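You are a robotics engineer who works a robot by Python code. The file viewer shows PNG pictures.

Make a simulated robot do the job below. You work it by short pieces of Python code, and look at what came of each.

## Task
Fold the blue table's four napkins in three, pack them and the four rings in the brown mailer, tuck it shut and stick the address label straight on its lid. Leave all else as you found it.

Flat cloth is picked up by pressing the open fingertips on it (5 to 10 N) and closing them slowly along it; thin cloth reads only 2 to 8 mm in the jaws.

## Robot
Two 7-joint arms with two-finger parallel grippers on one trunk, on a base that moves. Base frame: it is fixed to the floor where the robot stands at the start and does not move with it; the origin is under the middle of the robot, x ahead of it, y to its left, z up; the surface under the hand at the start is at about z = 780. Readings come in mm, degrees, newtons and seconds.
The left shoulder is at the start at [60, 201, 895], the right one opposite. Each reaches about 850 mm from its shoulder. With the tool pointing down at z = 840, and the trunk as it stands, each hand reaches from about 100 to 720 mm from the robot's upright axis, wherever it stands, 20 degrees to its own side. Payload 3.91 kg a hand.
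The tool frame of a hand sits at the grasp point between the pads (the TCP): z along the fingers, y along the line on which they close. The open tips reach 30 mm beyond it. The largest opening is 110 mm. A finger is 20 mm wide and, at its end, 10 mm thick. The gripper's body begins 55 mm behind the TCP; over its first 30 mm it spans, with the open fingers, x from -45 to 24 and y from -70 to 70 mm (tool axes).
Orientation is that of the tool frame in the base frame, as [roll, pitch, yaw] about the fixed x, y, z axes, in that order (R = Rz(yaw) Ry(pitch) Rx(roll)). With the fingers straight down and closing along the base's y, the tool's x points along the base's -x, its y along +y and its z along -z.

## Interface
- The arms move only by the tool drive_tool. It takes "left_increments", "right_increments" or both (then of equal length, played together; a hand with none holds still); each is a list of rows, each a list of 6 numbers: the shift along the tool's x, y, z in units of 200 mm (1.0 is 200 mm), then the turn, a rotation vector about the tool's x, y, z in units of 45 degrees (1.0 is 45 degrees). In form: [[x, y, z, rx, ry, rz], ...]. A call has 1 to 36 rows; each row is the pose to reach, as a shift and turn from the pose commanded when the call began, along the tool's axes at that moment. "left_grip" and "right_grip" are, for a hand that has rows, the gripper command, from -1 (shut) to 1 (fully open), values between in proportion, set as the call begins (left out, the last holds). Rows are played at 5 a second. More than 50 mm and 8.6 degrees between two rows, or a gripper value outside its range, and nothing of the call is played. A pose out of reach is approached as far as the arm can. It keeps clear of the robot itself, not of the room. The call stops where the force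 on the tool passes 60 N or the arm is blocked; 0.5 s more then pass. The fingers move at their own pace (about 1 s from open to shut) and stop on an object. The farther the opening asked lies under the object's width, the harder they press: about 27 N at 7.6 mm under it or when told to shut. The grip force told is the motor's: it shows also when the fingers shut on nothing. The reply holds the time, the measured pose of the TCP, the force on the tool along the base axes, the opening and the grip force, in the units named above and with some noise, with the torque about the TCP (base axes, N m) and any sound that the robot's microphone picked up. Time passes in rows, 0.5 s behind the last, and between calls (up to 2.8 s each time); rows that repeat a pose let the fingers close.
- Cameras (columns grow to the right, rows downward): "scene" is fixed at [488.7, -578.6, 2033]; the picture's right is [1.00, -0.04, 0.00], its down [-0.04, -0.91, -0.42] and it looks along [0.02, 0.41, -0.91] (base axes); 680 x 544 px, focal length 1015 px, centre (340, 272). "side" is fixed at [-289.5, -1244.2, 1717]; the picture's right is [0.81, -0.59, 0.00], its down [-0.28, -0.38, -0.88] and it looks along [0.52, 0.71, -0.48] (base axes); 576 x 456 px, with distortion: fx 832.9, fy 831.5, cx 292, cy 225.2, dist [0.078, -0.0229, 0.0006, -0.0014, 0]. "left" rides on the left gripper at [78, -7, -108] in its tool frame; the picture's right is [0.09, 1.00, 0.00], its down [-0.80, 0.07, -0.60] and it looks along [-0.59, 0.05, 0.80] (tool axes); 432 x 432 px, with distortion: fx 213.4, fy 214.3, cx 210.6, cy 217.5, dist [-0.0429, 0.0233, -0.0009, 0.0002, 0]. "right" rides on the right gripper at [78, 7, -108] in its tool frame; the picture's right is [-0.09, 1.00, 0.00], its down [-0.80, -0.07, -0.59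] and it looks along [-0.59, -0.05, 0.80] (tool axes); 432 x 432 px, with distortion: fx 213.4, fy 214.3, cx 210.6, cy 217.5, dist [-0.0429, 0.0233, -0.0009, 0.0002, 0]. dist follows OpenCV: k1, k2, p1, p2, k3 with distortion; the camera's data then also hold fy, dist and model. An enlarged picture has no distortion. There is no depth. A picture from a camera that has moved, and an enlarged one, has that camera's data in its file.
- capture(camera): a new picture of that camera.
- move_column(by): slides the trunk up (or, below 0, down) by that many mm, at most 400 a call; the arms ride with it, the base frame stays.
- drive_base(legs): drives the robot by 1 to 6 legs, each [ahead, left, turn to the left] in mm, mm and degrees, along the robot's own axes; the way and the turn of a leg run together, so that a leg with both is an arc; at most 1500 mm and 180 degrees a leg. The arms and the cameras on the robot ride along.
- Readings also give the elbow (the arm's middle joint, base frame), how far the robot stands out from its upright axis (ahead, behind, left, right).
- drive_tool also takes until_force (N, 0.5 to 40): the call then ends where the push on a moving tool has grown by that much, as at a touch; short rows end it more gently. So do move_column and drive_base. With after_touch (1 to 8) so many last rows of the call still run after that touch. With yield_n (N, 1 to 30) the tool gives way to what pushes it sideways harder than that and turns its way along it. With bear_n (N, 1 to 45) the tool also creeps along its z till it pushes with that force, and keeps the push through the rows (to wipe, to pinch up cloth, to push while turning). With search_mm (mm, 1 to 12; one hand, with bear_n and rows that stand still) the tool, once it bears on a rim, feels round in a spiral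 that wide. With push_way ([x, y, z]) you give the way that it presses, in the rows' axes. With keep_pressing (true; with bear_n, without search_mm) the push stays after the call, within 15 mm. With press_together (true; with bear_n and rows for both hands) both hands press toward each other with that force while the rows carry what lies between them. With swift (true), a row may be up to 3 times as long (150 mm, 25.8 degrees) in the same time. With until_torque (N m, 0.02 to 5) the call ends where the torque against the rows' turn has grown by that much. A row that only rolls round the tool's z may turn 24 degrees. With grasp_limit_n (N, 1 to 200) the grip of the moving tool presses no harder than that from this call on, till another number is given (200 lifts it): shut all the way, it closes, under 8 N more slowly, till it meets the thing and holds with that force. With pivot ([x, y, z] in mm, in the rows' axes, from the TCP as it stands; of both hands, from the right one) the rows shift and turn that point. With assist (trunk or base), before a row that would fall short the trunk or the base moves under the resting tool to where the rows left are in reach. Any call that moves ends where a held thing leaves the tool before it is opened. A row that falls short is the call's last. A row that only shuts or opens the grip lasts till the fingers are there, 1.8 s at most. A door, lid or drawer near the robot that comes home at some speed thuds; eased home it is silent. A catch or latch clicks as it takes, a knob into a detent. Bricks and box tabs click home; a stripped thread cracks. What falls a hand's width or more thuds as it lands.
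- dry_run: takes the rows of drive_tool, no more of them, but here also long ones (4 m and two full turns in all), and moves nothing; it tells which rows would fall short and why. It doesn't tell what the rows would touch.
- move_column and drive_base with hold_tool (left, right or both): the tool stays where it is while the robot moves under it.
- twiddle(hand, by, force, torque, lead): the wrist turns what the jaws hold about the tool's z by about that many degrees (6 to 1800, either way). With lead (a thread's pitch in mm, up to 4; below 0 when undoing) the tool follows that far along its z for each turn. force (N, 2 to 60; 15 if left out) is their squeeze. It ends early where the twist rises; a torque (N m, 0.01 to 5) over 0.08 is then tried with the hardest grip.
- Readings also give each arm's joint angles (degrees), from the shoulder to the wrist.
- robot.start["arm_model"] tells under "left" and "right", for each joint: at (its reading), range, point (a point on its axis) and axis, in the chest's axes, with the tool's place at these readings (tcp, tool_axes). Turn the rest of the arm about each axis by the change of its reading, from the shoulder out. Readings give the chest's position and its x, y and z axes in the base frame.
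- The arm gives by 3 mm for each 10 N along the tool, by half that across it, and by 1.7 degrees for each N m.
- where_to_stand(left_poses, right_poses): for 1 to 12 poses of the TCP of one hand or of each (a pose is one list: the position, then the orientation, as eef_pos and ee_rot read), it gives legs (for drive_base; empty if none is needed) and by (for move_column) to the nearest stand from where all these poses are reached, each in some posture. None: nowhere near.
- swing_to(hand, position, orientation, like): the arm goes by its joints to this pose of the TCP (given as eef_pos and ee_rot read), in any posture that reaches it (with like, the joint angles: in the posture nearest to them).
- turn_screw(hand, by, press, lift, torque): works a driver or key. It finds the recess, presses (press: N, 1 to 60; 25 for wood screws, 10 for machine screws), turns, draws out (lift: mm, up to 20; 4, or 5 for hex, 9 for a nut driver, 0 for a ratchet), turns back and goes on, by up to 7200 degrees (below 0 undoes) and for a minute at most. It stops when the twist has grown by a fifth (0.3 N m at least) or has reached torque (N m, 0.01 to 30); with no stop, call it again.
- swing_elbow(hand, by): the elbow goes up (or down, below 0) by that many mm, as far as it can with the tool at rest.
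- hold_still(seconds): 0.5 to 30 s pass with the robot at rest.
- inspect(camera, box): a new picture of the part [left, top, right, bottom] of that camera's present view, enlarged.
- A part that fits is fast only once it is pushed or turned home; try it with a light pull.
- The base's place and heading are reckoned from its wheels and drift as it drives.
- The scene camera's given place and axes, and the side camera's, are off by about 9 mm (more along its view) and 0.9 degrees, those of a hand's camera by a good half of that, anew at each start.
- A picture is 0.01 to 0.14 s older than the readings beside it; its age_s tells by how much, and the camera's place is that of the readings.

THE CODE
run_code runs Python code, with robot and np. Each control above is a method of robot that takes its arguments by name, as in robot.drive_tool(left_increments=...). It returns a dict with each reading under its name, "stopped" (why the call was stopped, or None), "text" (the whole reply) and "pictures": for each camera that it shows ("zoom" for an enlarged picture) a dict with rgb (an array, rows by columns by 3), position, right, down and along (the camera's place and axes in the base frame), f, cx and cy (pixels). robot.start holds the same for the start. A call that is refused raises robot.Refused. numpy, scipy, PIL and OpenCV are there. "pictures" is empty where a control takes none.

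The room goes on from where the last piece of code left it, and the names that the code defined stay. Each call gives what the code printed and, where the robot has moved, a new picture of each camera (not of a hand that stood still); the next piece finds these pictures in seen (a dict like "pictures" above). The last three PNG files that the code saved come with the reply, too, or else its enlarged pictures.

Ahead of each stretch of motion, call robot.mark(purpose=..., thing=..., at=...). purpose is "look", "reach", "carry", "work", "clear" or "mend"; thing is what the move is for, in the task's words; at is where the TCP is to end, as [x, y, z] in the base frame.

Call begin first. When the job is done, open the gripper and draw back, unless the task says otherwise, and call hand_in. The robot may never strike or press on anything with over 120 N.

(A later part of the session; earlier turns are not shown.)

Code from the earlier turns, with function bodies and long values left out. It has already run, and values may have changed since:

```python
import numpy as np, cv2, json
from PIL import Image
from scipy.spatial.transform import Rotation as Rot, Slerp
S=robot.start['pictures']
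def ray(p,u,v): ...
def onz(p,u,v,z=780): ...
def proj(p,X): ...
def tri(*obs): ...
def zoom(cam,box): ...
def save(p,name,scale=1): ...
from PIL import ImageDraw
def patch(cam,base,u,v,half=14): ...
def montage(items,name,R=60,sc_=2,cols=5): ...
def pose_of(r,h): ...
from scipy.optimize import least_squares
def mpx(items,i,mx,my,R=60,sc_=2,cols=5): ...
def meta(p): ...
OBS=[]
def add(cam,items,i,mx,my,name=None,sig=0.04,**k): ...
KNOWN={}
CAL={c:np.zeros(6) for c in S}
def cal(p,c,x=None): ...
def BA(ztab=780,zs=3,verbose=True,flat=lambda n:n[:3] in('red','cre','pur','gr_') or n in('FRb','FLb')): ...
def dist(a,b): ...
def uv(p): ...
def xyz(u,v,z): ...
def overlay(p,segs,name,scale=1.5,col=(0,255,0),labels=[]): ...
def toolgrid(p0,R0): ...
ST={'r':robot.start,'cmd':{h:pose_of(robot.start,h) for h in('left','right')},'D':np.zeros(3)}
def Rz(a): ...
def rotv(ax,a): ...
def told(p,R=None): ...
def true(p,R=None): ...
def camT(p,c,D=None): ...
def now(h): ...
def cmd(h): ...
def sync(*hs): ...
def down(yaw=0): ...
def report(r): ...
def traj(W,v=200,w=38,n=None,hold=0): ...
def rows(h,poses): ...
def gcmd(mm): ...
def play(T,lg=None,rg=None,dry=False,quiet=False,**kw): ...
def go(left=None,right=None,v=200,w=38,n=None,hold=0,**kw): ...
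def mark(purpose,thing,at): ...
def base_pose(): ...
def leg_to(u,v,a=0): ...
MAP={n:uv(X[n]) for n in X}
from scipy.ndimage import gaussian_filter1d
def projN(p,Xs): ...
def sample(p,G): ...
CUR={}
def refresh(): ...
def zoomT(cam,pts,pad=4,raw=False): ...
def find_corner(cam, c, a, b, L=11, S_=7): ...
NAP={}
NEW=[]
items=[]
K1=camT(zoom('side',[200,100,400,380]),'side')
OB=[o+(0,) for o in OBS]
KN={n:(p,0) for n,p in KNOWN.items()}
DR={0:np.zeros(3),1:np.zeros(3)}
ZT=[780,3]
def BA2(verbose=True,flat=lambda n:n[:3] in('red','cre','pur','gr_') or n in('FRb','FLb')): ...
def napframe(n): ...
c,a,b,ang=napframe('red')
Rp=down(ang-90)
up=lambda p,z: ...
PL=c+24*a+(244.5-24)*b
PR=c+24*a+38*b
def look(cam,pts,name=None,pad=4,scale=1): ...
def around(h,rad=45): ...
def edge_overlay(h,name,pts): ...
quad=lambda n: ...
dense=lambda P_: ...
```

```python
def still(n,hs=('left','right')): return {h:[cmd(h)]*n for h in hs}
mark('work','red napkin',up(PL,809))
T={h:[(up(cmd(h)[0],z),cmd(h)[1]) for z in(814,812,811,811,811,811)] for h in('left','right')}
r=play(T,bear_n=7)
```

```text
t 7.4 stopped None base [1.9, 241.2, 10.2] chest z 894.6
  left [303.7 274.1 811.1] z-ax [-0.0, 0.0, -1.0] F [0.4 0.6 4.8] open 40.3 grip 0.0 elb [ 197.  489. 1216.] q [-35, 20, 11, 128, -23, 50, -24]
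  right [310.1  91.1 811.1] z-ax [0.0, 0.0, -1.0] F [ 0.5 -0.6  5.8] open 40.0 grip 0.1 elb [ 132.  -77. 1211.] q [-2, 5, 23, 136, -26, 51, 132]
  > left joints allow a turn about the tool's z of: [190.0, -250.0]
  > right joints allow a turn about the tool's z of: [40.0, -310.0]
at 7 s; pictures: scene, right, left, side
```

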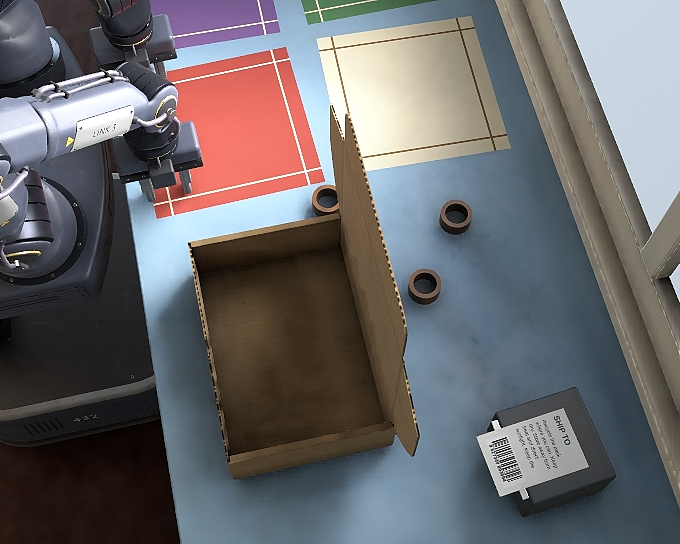

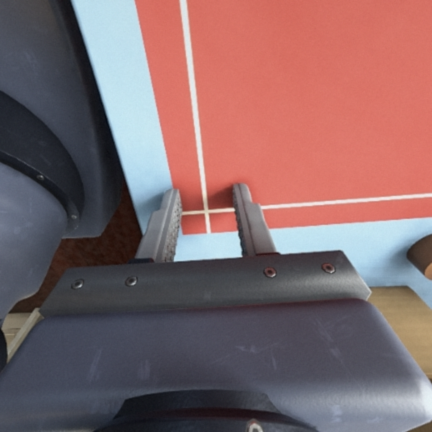

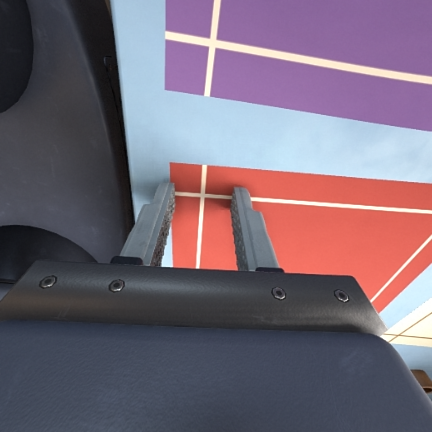

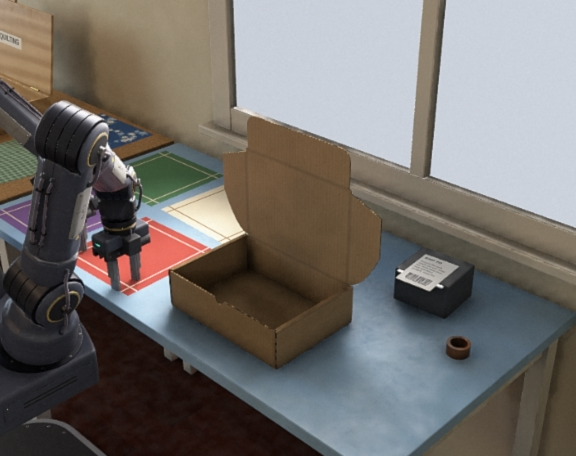

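```python
def resync(*hs):
    for h in hs or('left','right'):
        p,R=pose_of(ST['r'],h); f=R.T@np.array(ST['r'][h+'_contact_force']); 
        ST['cmd'][h]=(p-R@(f*np.array([.15,.15,.3])),ST['cmd'][h][1])
resync()
r=play(still(7),lg=0,rg=0,bear_n=7,grasp_limit_n=20); resync()
look('left',around('left',60),'left.png',scale=1.5); look('right',around('right',60),'right.png',scale=1.5)
p=look('side',[[260,40,780],[400,40,780],[260,300,780],[400,300,830]],'side.png',scale=1.5)
```

```text
t 11.2 stopped None base [1.9, 241.2, 10.2] chest z 894.9
  left [303.5 274.  811.1] z-ax [0.01, -0.0, -1.0] F [-0.4 -0.9  6.8] open 2.0 grip 16.7 elb [ 196.  489. 1216.] q [-35, 20, 12, 128, -24, 50, -24]
  right [310.1  91.9 811.1] z-ax [0.01, -0.01, -1.0] F [ 0.5 -0.9  7.3] open 2.0 grip 16.1 elb [ 134.  -76. 1212.] q [-2, 5, 23, 136, -27, 51, 132]
  > left joints allow a turn about the tool's z of: [190.0, -250.0]
  > right joints allow a turn about the tool's z of: [40.0, -310.0]
at 11 s; pictures: scene, right, left, side, left.png, right.png, side.png
```

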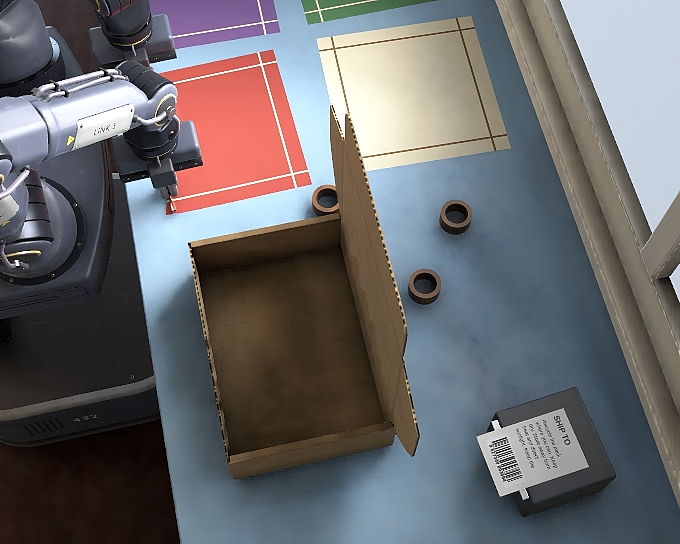

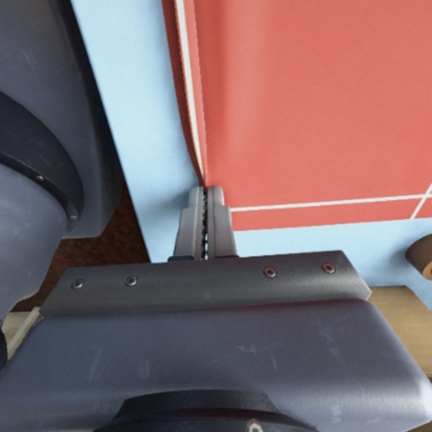

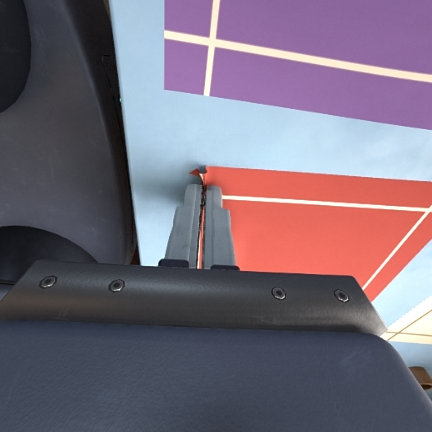

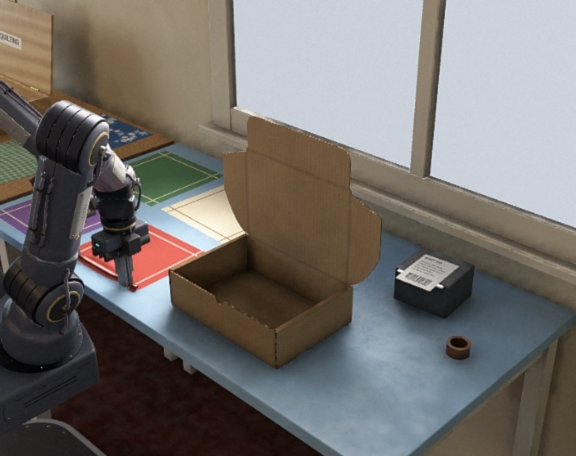

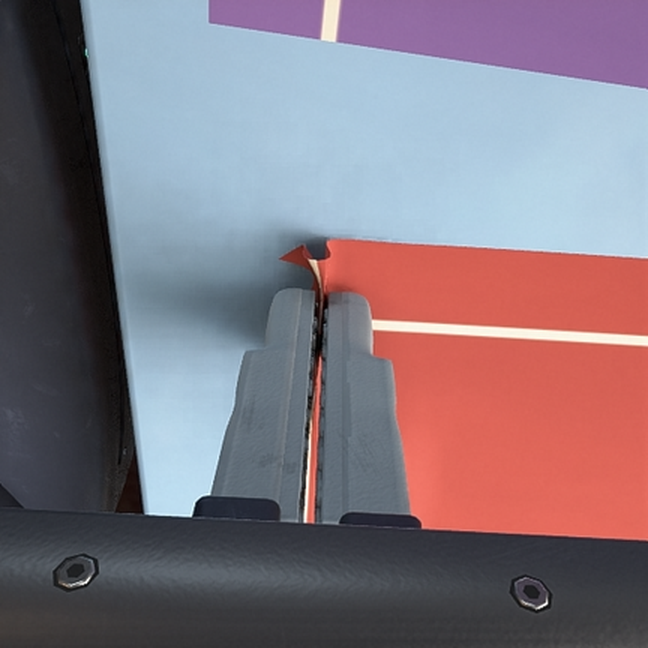

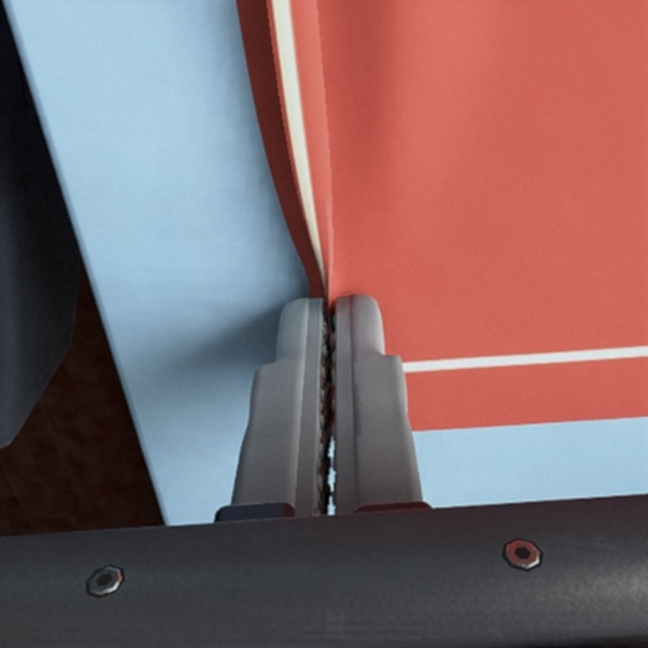

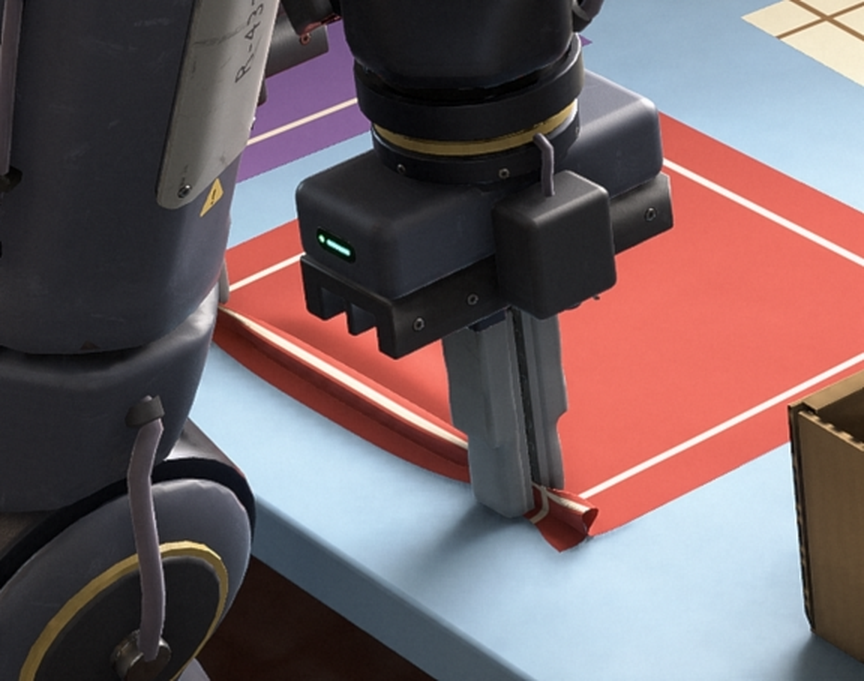

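```python
refresh()
def far_corners(n,shift,cam='scene',keys=('fr','fl')):
    out={}
    for k in keys:
        c0,a0,b0=NAP[n][k]; c2,_,_,s=find_corner(cam,up(MAP[n+'_'+k]+shift,780.5),a0,b0); out[k]=c2; print(n,k,c2,round(s,1))
    return out
fc=far_corners('red',-20*a)
PLc,PRc=[now(h)[0] for h in('left','right')]
print('cloth from pinch to far edge',(fc['fl']-PLc)@a,(fc['fr']-PRc)@a)
def tip_pose(tip,R): return (np.array(tip,float)-30*R[:,2],R)
def lean(R,b,deg): return rotv(b,deg)@R   # + leans the wrist toward +u
TL,TR=up(PLc,781),up(PRc,781)
mark('work','red napkin',TL+45*a+[0,0,70])
W=lambda T0:[tip_pose(T0+10*a+[0,0,16],lean(Rp,b,3)),tip_pose(T0+40*a+[0,0,42],lean(Rp,b,15))]
r=go(left=W(TL),right=W(TR),v=80,w=20)
def views():
    look('left',around('left',70),'left.png',scale=1.5); look('right',around('right',70),'right.png',scale=1.5)
    p=(now('left')[0]+now('right')[0])/2
    look('side',[up(p,780)+[i*90,j*130,0] for i in(-1,1) for j in(-1,1)],'side.png',scale=1.5)
views()
```

```text
red fr [512.5  59.8 780.5] 19.0
red fl [503.9 303.8 780.5] 17.4
cloth from pinch to far edge 201.2564807456685 201.19305505737148
t 13.1 stopped None base [1.9, 241.2, 10.2] chest z 894.8
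  left [351.2 275.2 851.3] z-ax [-0.26, -0.01, -0.97] F [ 0.1  0.1 -0.2] open 2.0 grip 16.5 elb [ 233.  489. 1203.] q [-25, 25, 12, 110, -12, 70, -42]
  right [358.2  92.6 852.2] z-ax [-0.26, -0.01, -0.97] F [-0.3 -0.  -0.1] open 1.8 grip 15.9 elb [ 192.  -72. 1202.] q [-1, 15, 21, 115, -19, 73, 122]
  > left joints allow a turn about the tool's z of: [180.0, -290.0]
  > right joints allow a turn about the tool's z of: [50.0, -340.0]
at 13 s; pictures: scene, right, left, side, left.png, right.png, side.png
```

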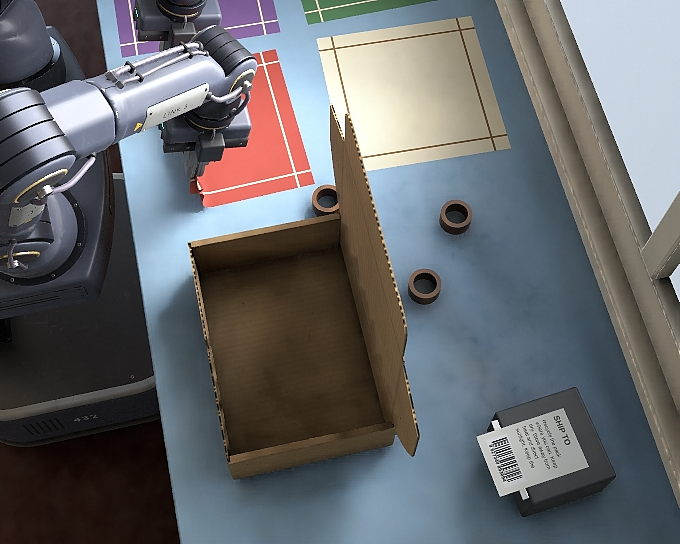

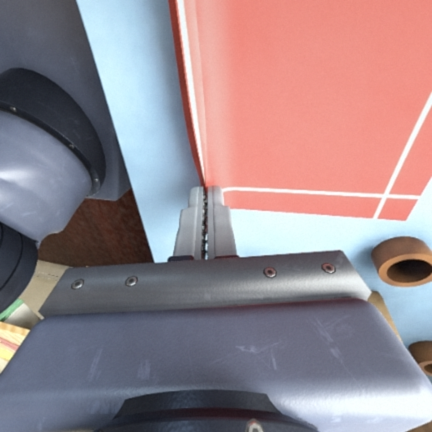

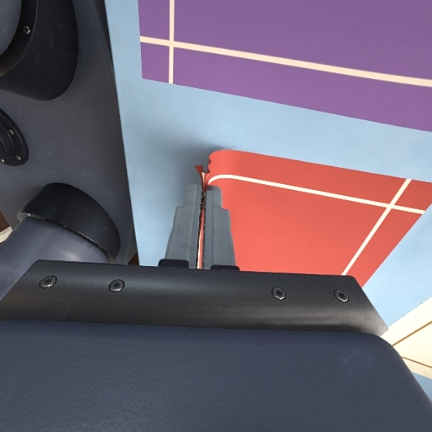

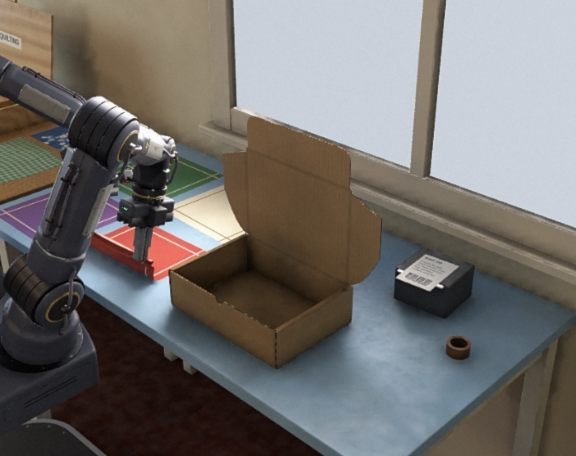

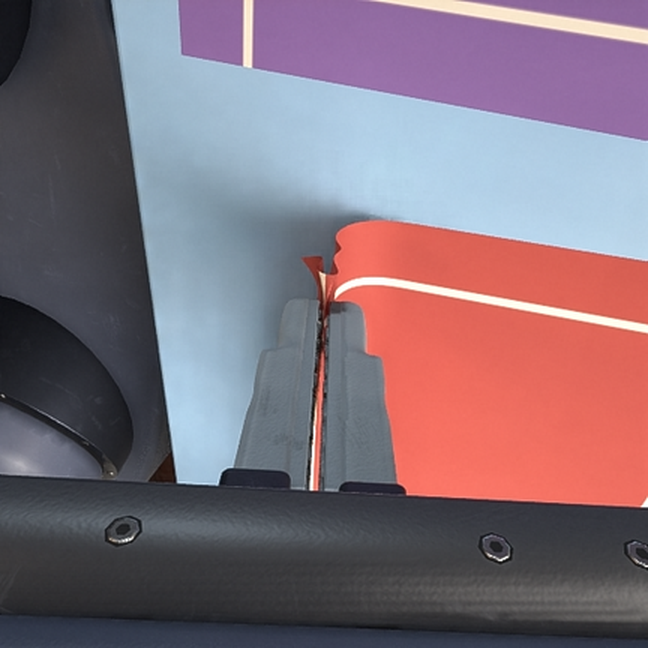

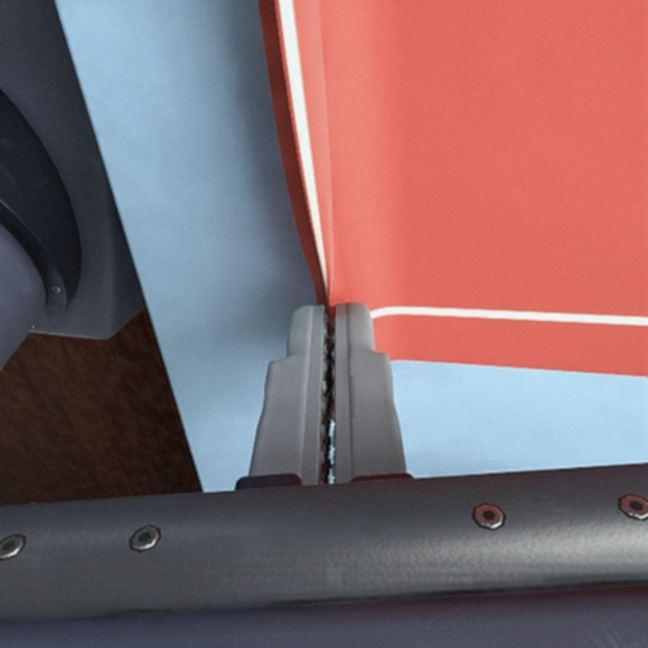

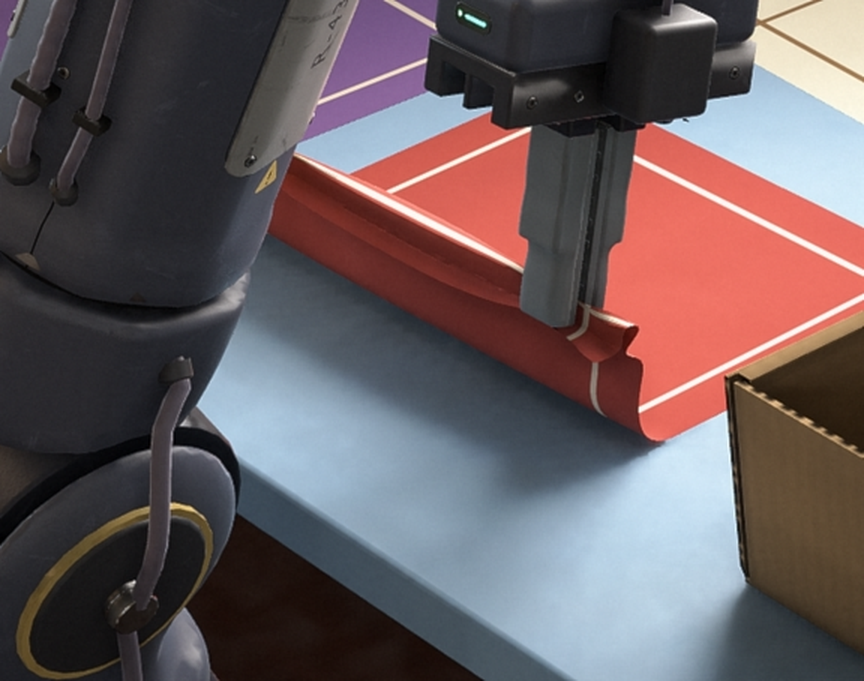

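```python
refresh()
fc=far_corners('red',-20*a,keys=('fr',)); fc2=far_corners('red',-20*a,cam='side',keys=('fl',))
shift=(fc['fr']-np.array([512.5,59.8,780.5]))@a; print(shift)
mark('work','red napkin',TL+(75+shift+21)*a+[0,0,43])
W=lambda T0:[tip_pose(T0+(62+shift)*a+[0,0,33],lean(Rp,b,32)),tip_pose(T0+(75+shift)*a+[0,0,20],lean(Rp,b,45))]
go(left=W(TL),right=W(TR),v=80,w=25,dry=True)
```

```text
red fr [516.7  59.6 780.5] 18.9
red fl [503.8 306.5 780.5] 1.3
4.148467267704174
8 rows: every row is in reach
at 13 s; pictures: scene, side, 172_zoom.png, 173_zoom.png
```

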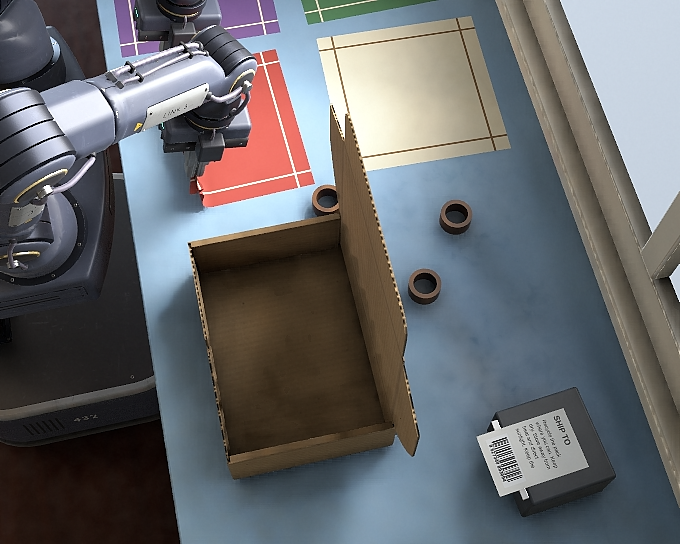

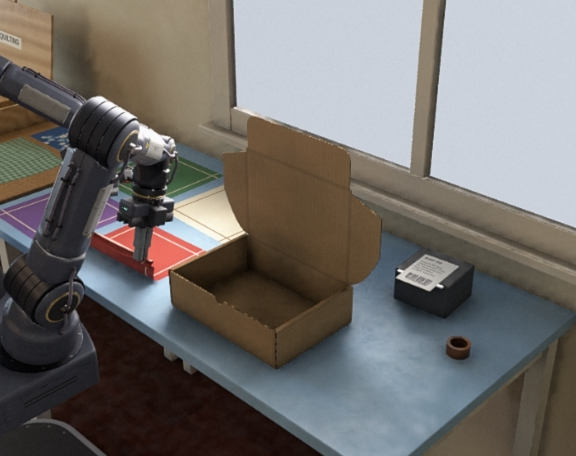

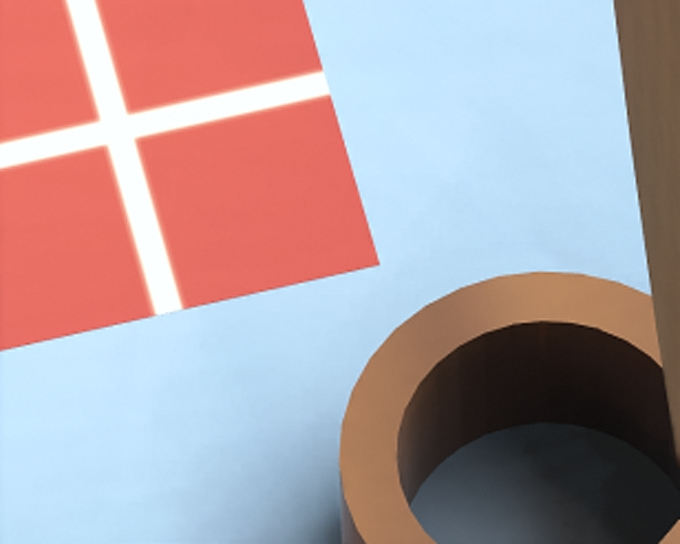

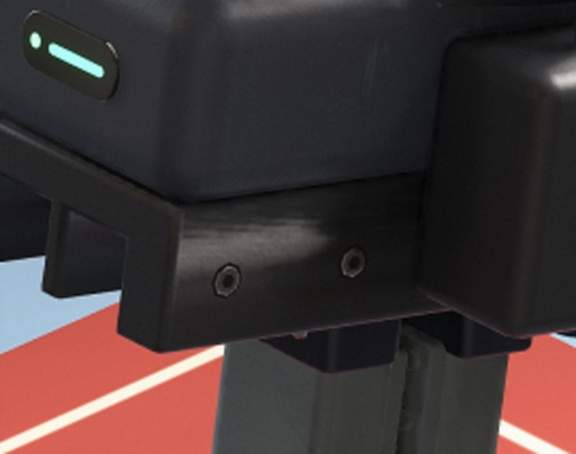

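```python
W=lambda T0:[tip_pose(T0+(62)*a+[0,0,35],lean(Rp,b,32)),tip_pose(T0+(76)*a+[0,0,20],lean(Rp,b,45))]
r=go(left=W(TL),right=W(TR),v=80,w=25)
views()
```

```text
t 15.0 stopped None base [1.9, 241.2, 10.2] chest z 894.8
  left [401.  277.1 821.2] z-ax [-0.71, -0.03, -0.71] F [ 0.8  0.6 -0.5] open 2.0 grip 16.1 elb [ 345.  460. 1130.] q [-14, 48, 11, 86, -2, 94, -54]
  right [407.5  94.7 822.2] z-ax [-0.71, -0.02, -0.71] F [-0.7 -0.4  0.2] open 2.0 grip 16.7 elb [ 328.  -50. 1131.] q [1, 42, 16, 91, -14, 98, 117]
  > left joints allow a turn about the tool's z of: [160.0, -270.0]
  > right joints allow a turn about the tool's z of: [120.0, -320.0]
at 15 s; pictures: scene, right, left, side, left.png, right.png, side.png
```

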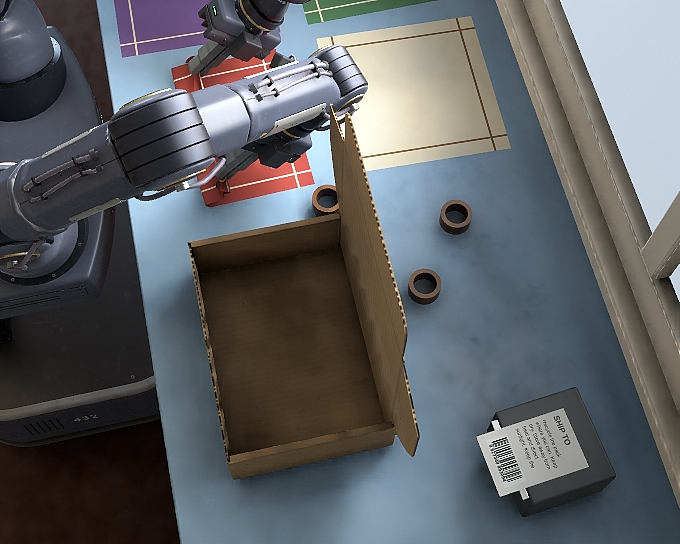

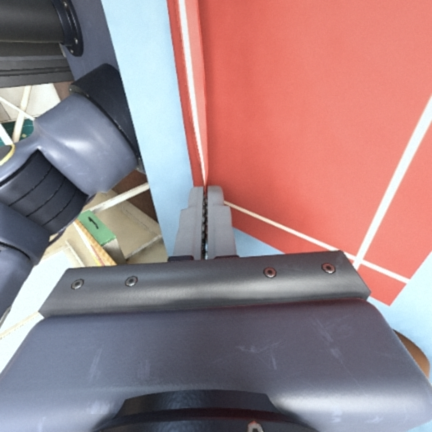

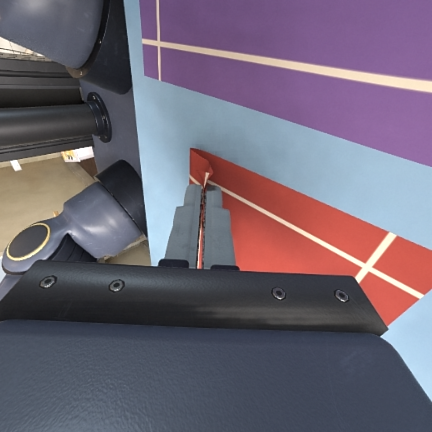

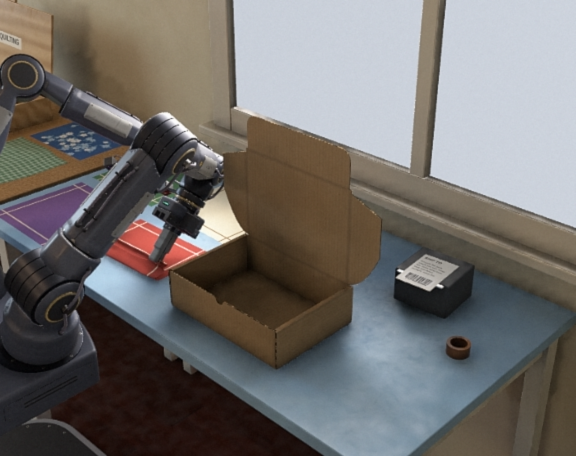

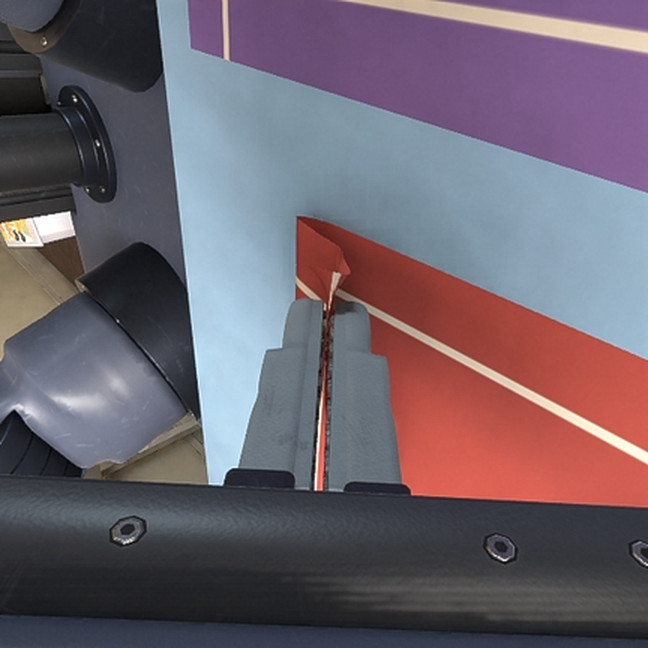

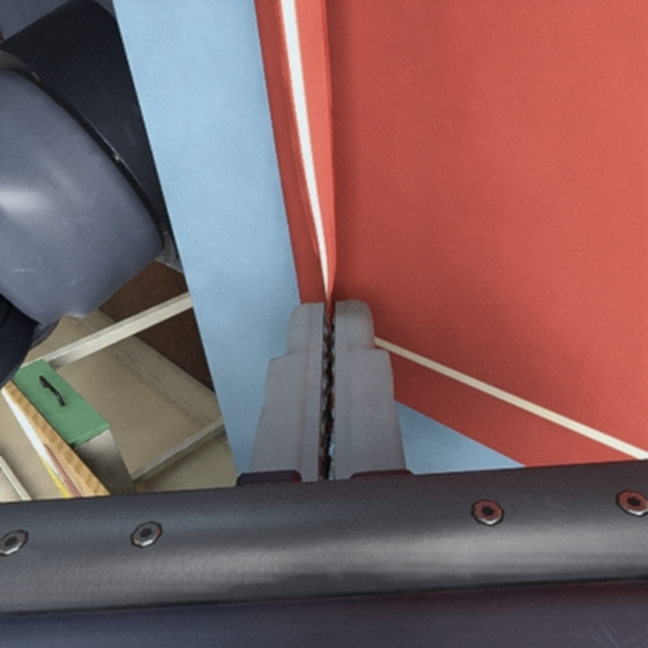

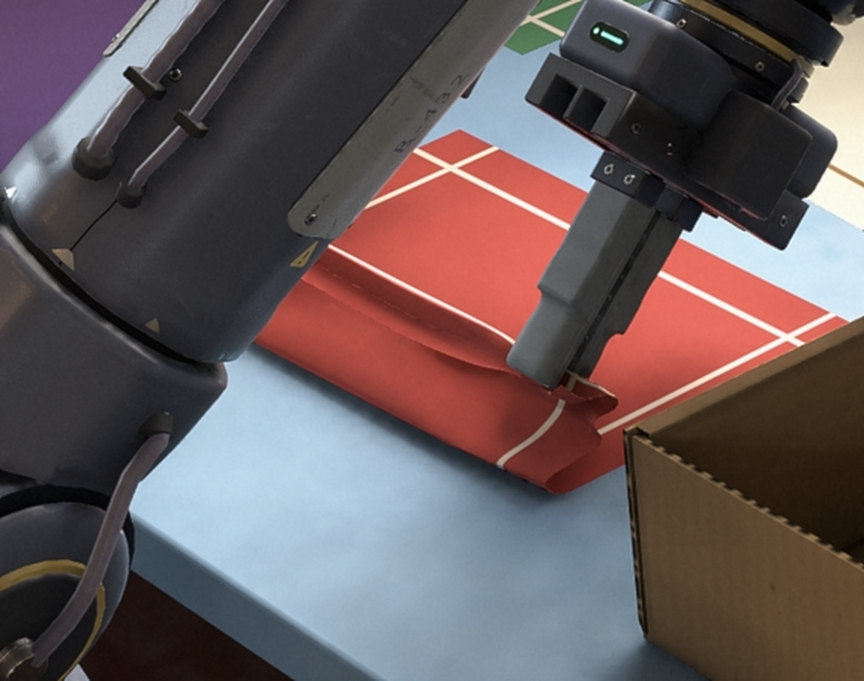

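```python
mark('clear','red napkin',cmd('left')[0]+4*a+[0,0,12])
W=lambda h:[(cmd(h)[0]+4*a+[0,0,12],cmd(h)[1])]
r=go(left=W('left'),right=W('right'),n=4,lg=44,rg=44)
views()
```

```text
t 16.1 stopped None base [1.9, 241.2, 10.2] chest z 894.8
  left [405.4 277.4 833.8] z-ax [-0.71, -0.02, -0.7] F [ 0.7  0.3 -0.4] open 44.1 grip 0.0 elb [ 343.  462. 1132.] q [-15, 47, 11, 85, -2, 96, -53]
  right [411.8  94.3 834.3] z-ax [-0.71, -0.02, -0.71] F [-0.7 -0.4  0.3] open 44.1 grip 0.1 elb [ 327.  -49. 1133.] q [0, 41, 16, 89, -13, 100, 117]
  > left joints allow a turn about the tool's z of: [160.0, -270.0]
  > right joints allow a turn about the tool's z of: [120.0, -320.0]
at 16 s; pictures: scene, right, left, side, left.png, right.png, side.png
```

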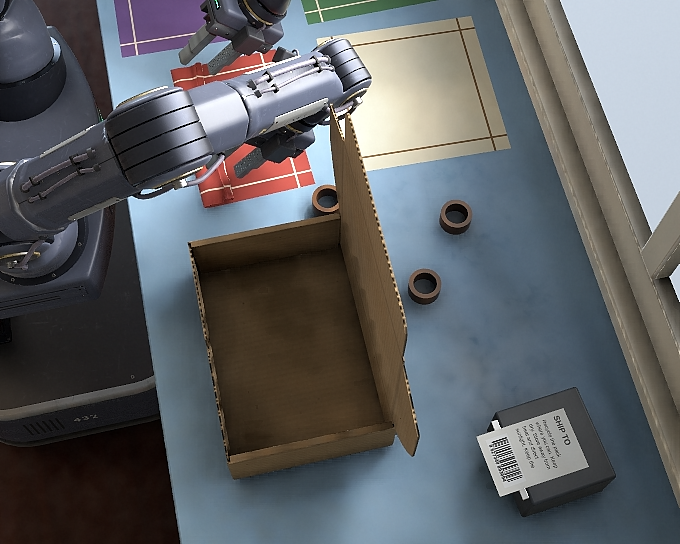

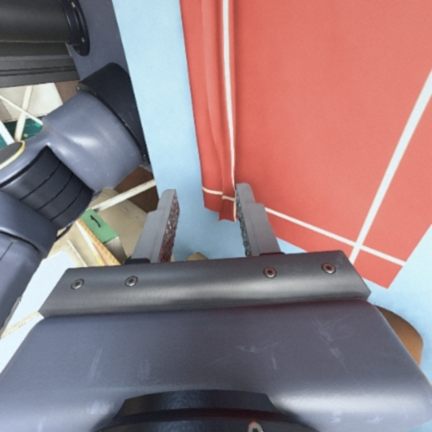

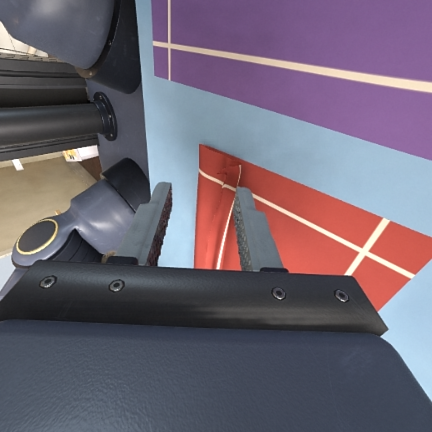

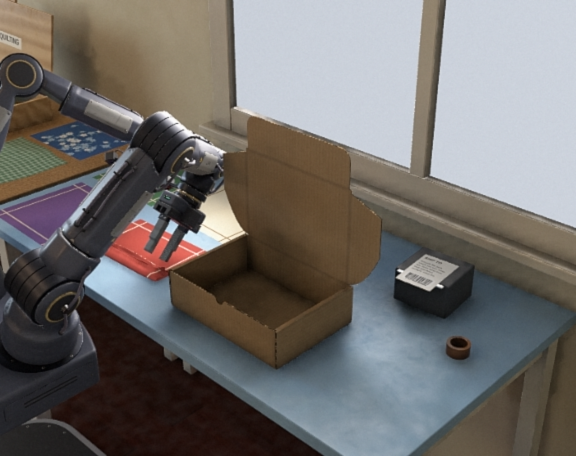

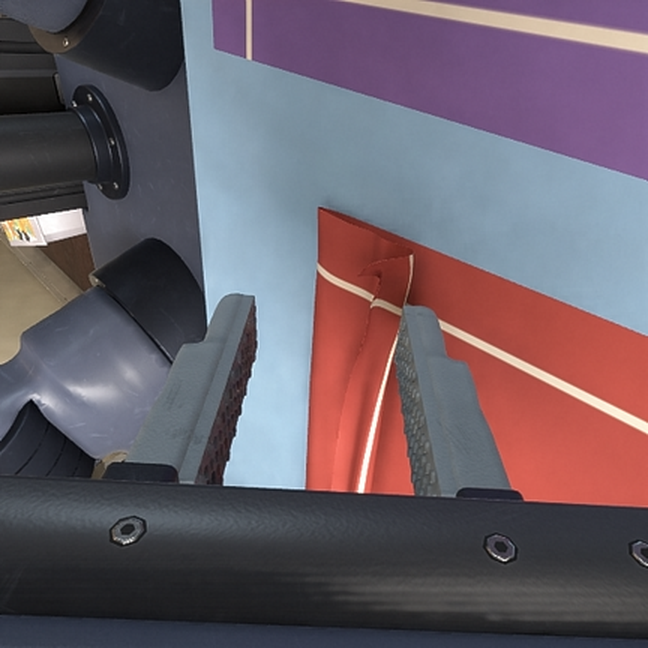

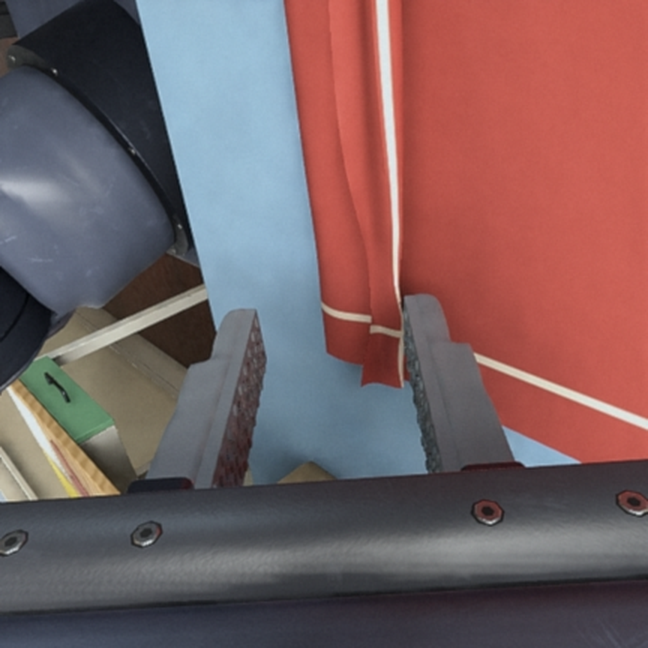

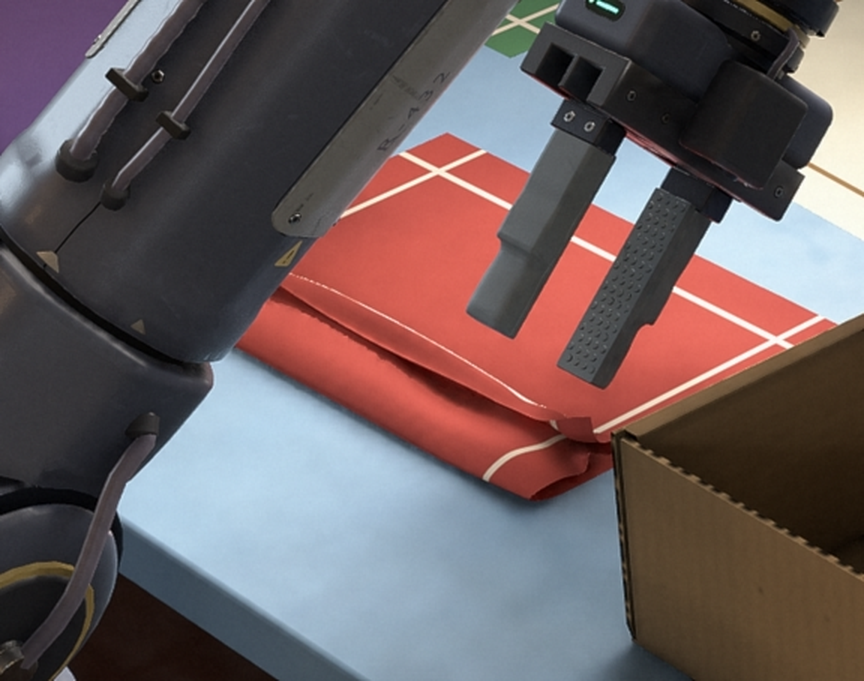

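```python
box3=lambda c,d:[np.array(c,float)+np.array(d)*[i,j,k] for i in(-1,1) for j in(-1,1) for k in(-1,1)]
Q1=look('side',box3([385,60,790],[35,15,12]),pad=0); Q2=look('scene',box3([385,60,790],[35,15,12]),pad=0); Q3=look('left',box3([375,295,790],[30,12,10]),pad=0)
def prof(v0,us,zs=(781,791,801)):
    f=lambda u,z:np.array([u,v0+(u-400)*np.tan(np.radians(ang)),z])
    return [[f(u,zs[0]),f(u,zs[-1])] for u in us]+[[f(us[0],z),f(us[-1],z)] for z in zs],[(str(u),f(u,zs[0]-3)) for u in us]
s,l=prof(55.7,range(350,430,10)); overlay(Q1,s,'o1.png',1.6,labels=l); overlay(Q2,s,'o2.png',1.4,labels=l)
s,l=prof(300.2,range(340,420,10)); overlay(Q3,s,'o3.png',2,labels=l)
```

```text
at 16 s; pictures: o1.png, o2.png, o3.png
```

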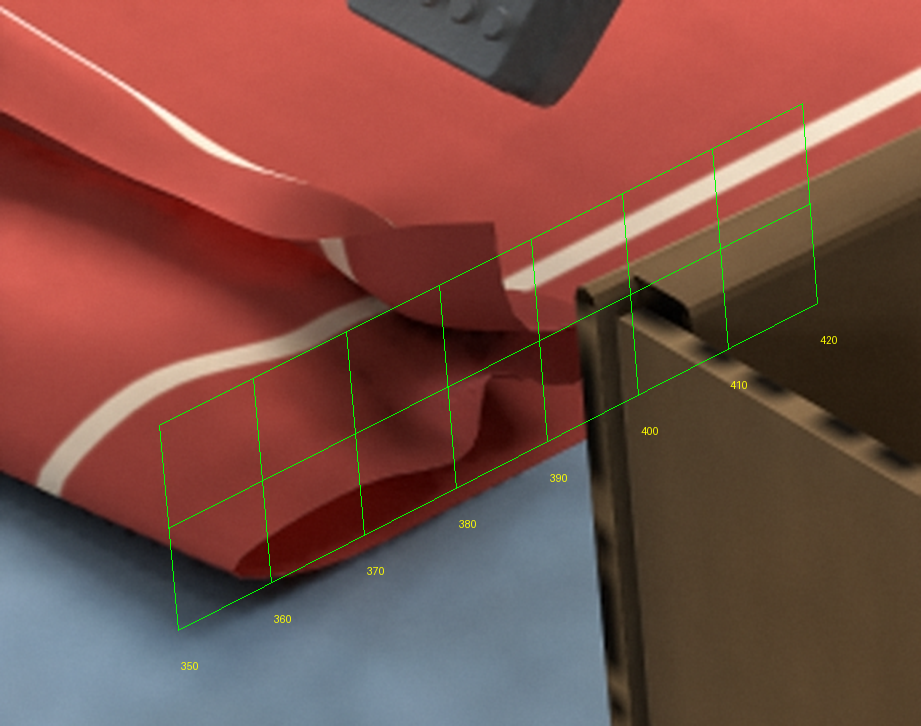

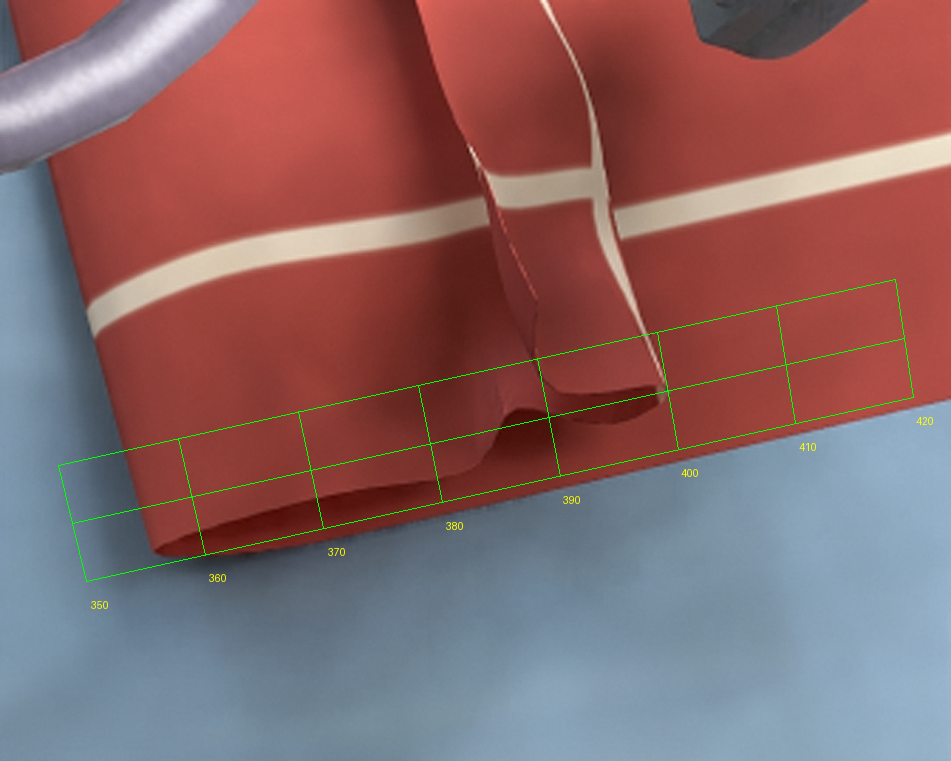

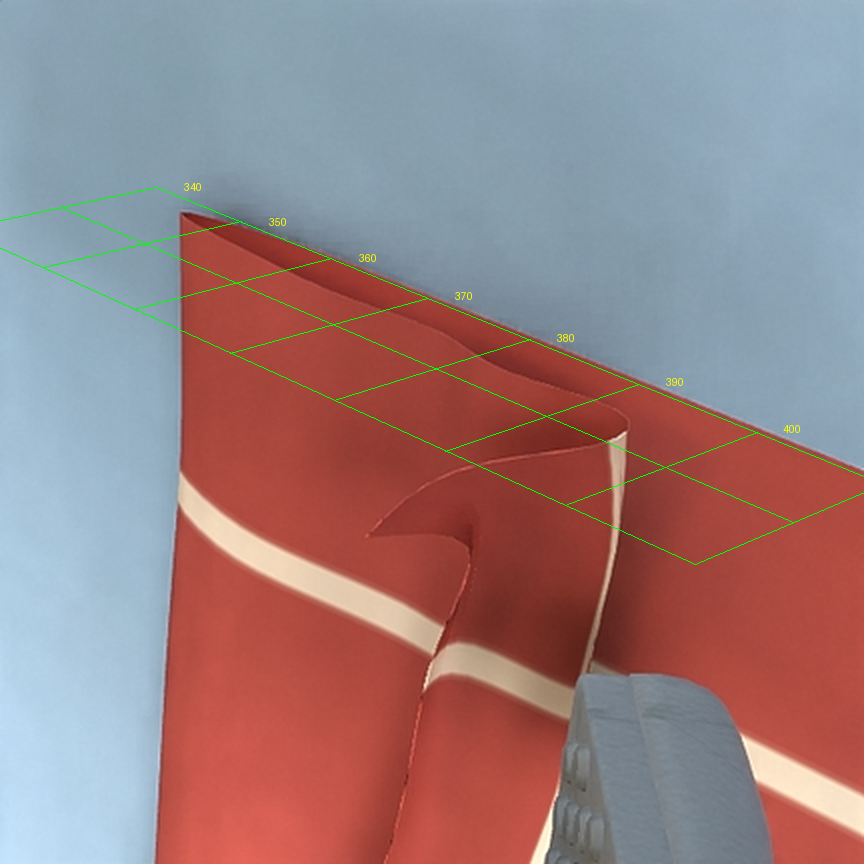

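```python
def W(T0):
    f=lambda d,z,t:tip_pose(up(T0+d*a,z),lean(Rp,b,t))
    return [f(76,805,20),f(76,789,0),f(90,785,0),f(115,783.5,0),f(155,783.5,0)]
mark('work','red napkin',W(TL)[-1][0])
r=go(left=W(TL),right=W(TR),v=50,w=35,lg=50,rg=50)
def ortho(p,c,half=(140,150),res=.4,z=782):
    # picture as seen from above: right is +u, up is +v
    us=np.arange(c[0]-half[0],c[0]+half[0],res); vs=np.arange(c[1]+half[1],c[1]-half[1],-res)
    G=np.stack(list(np.meshgrid(us,vs))+[np.full((len(vs),len(us)),z)],-1); I=sample(p,G); I[((G-p['position'])@p['along'])<10]=0
    im=Image.fromarray(I); d=ImageDraw.Draw(im)
    for u in range(int(us[0]//10+1)*10,int(us[-1]),10):
        x=(u-us[0])/res; d.line([x,0,x,10 if u%50==0 else 4],fill=(255,255,0)); d.line([x,im.height,x,im.height-(10 if u%50==0 else 4)],fill=(255,255,0))
        if u%50==0: d.text((x-8,12),str(u),fill=(255,255,0))
    for v in range(int(vs[-1]//10+1)*10,int(vs[0]),10):
        y=(vs[0]-v)/res; d.line([0,y,10 if v%50==0 else 4,y],fill=(255,255,0))
        if v%50==0: d.text((12,y-5),str(v),fill=(255,255,0))
    for u in range(int(us[0]//50+1)*50,int(us[-1]),50):
        for v in range(int(vs[-1]//50+1)*50,int(vs[0]),50):
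            x=(u-us[0])/res;y=(vs[0]-v)/res; d.line([x-3,y,x+3,y],fill=(0,255,0)); d.line([x,y-3,x,y+3],fill=(0,255,0))
    return im
views()
```

```text
t 20.2 stopped None base [1.9, 241.2, 10.2] chest z 894.4
  left [458.6 279.1 813.2] z-ax [0.0, 0.0, -1.0] F [ 0.2 -0.1  0.1] open 50.1 grip 0.1 elb [ 272.  468. 1186.] q [-24, 33, 7, 102, -25, 58, -42]
  right [465.   96.3 813.6] z-ax [-0.0, -0.0, -1.0] F [-0.1 -0.2  0.1] open 50.1 grip 0.2 elb [ 250.  -63. 1181.] q [-1, 26, 18, 107, -32, 59, 125]
  > left joints allow a turn about the tool's z of: [160.0, -290.0]
  > right joints allow a turn about the tool's z of: [130.0, -320.0]
at 20 s; pictures: scene, right, left, side, left.png, right.png, side.png
```

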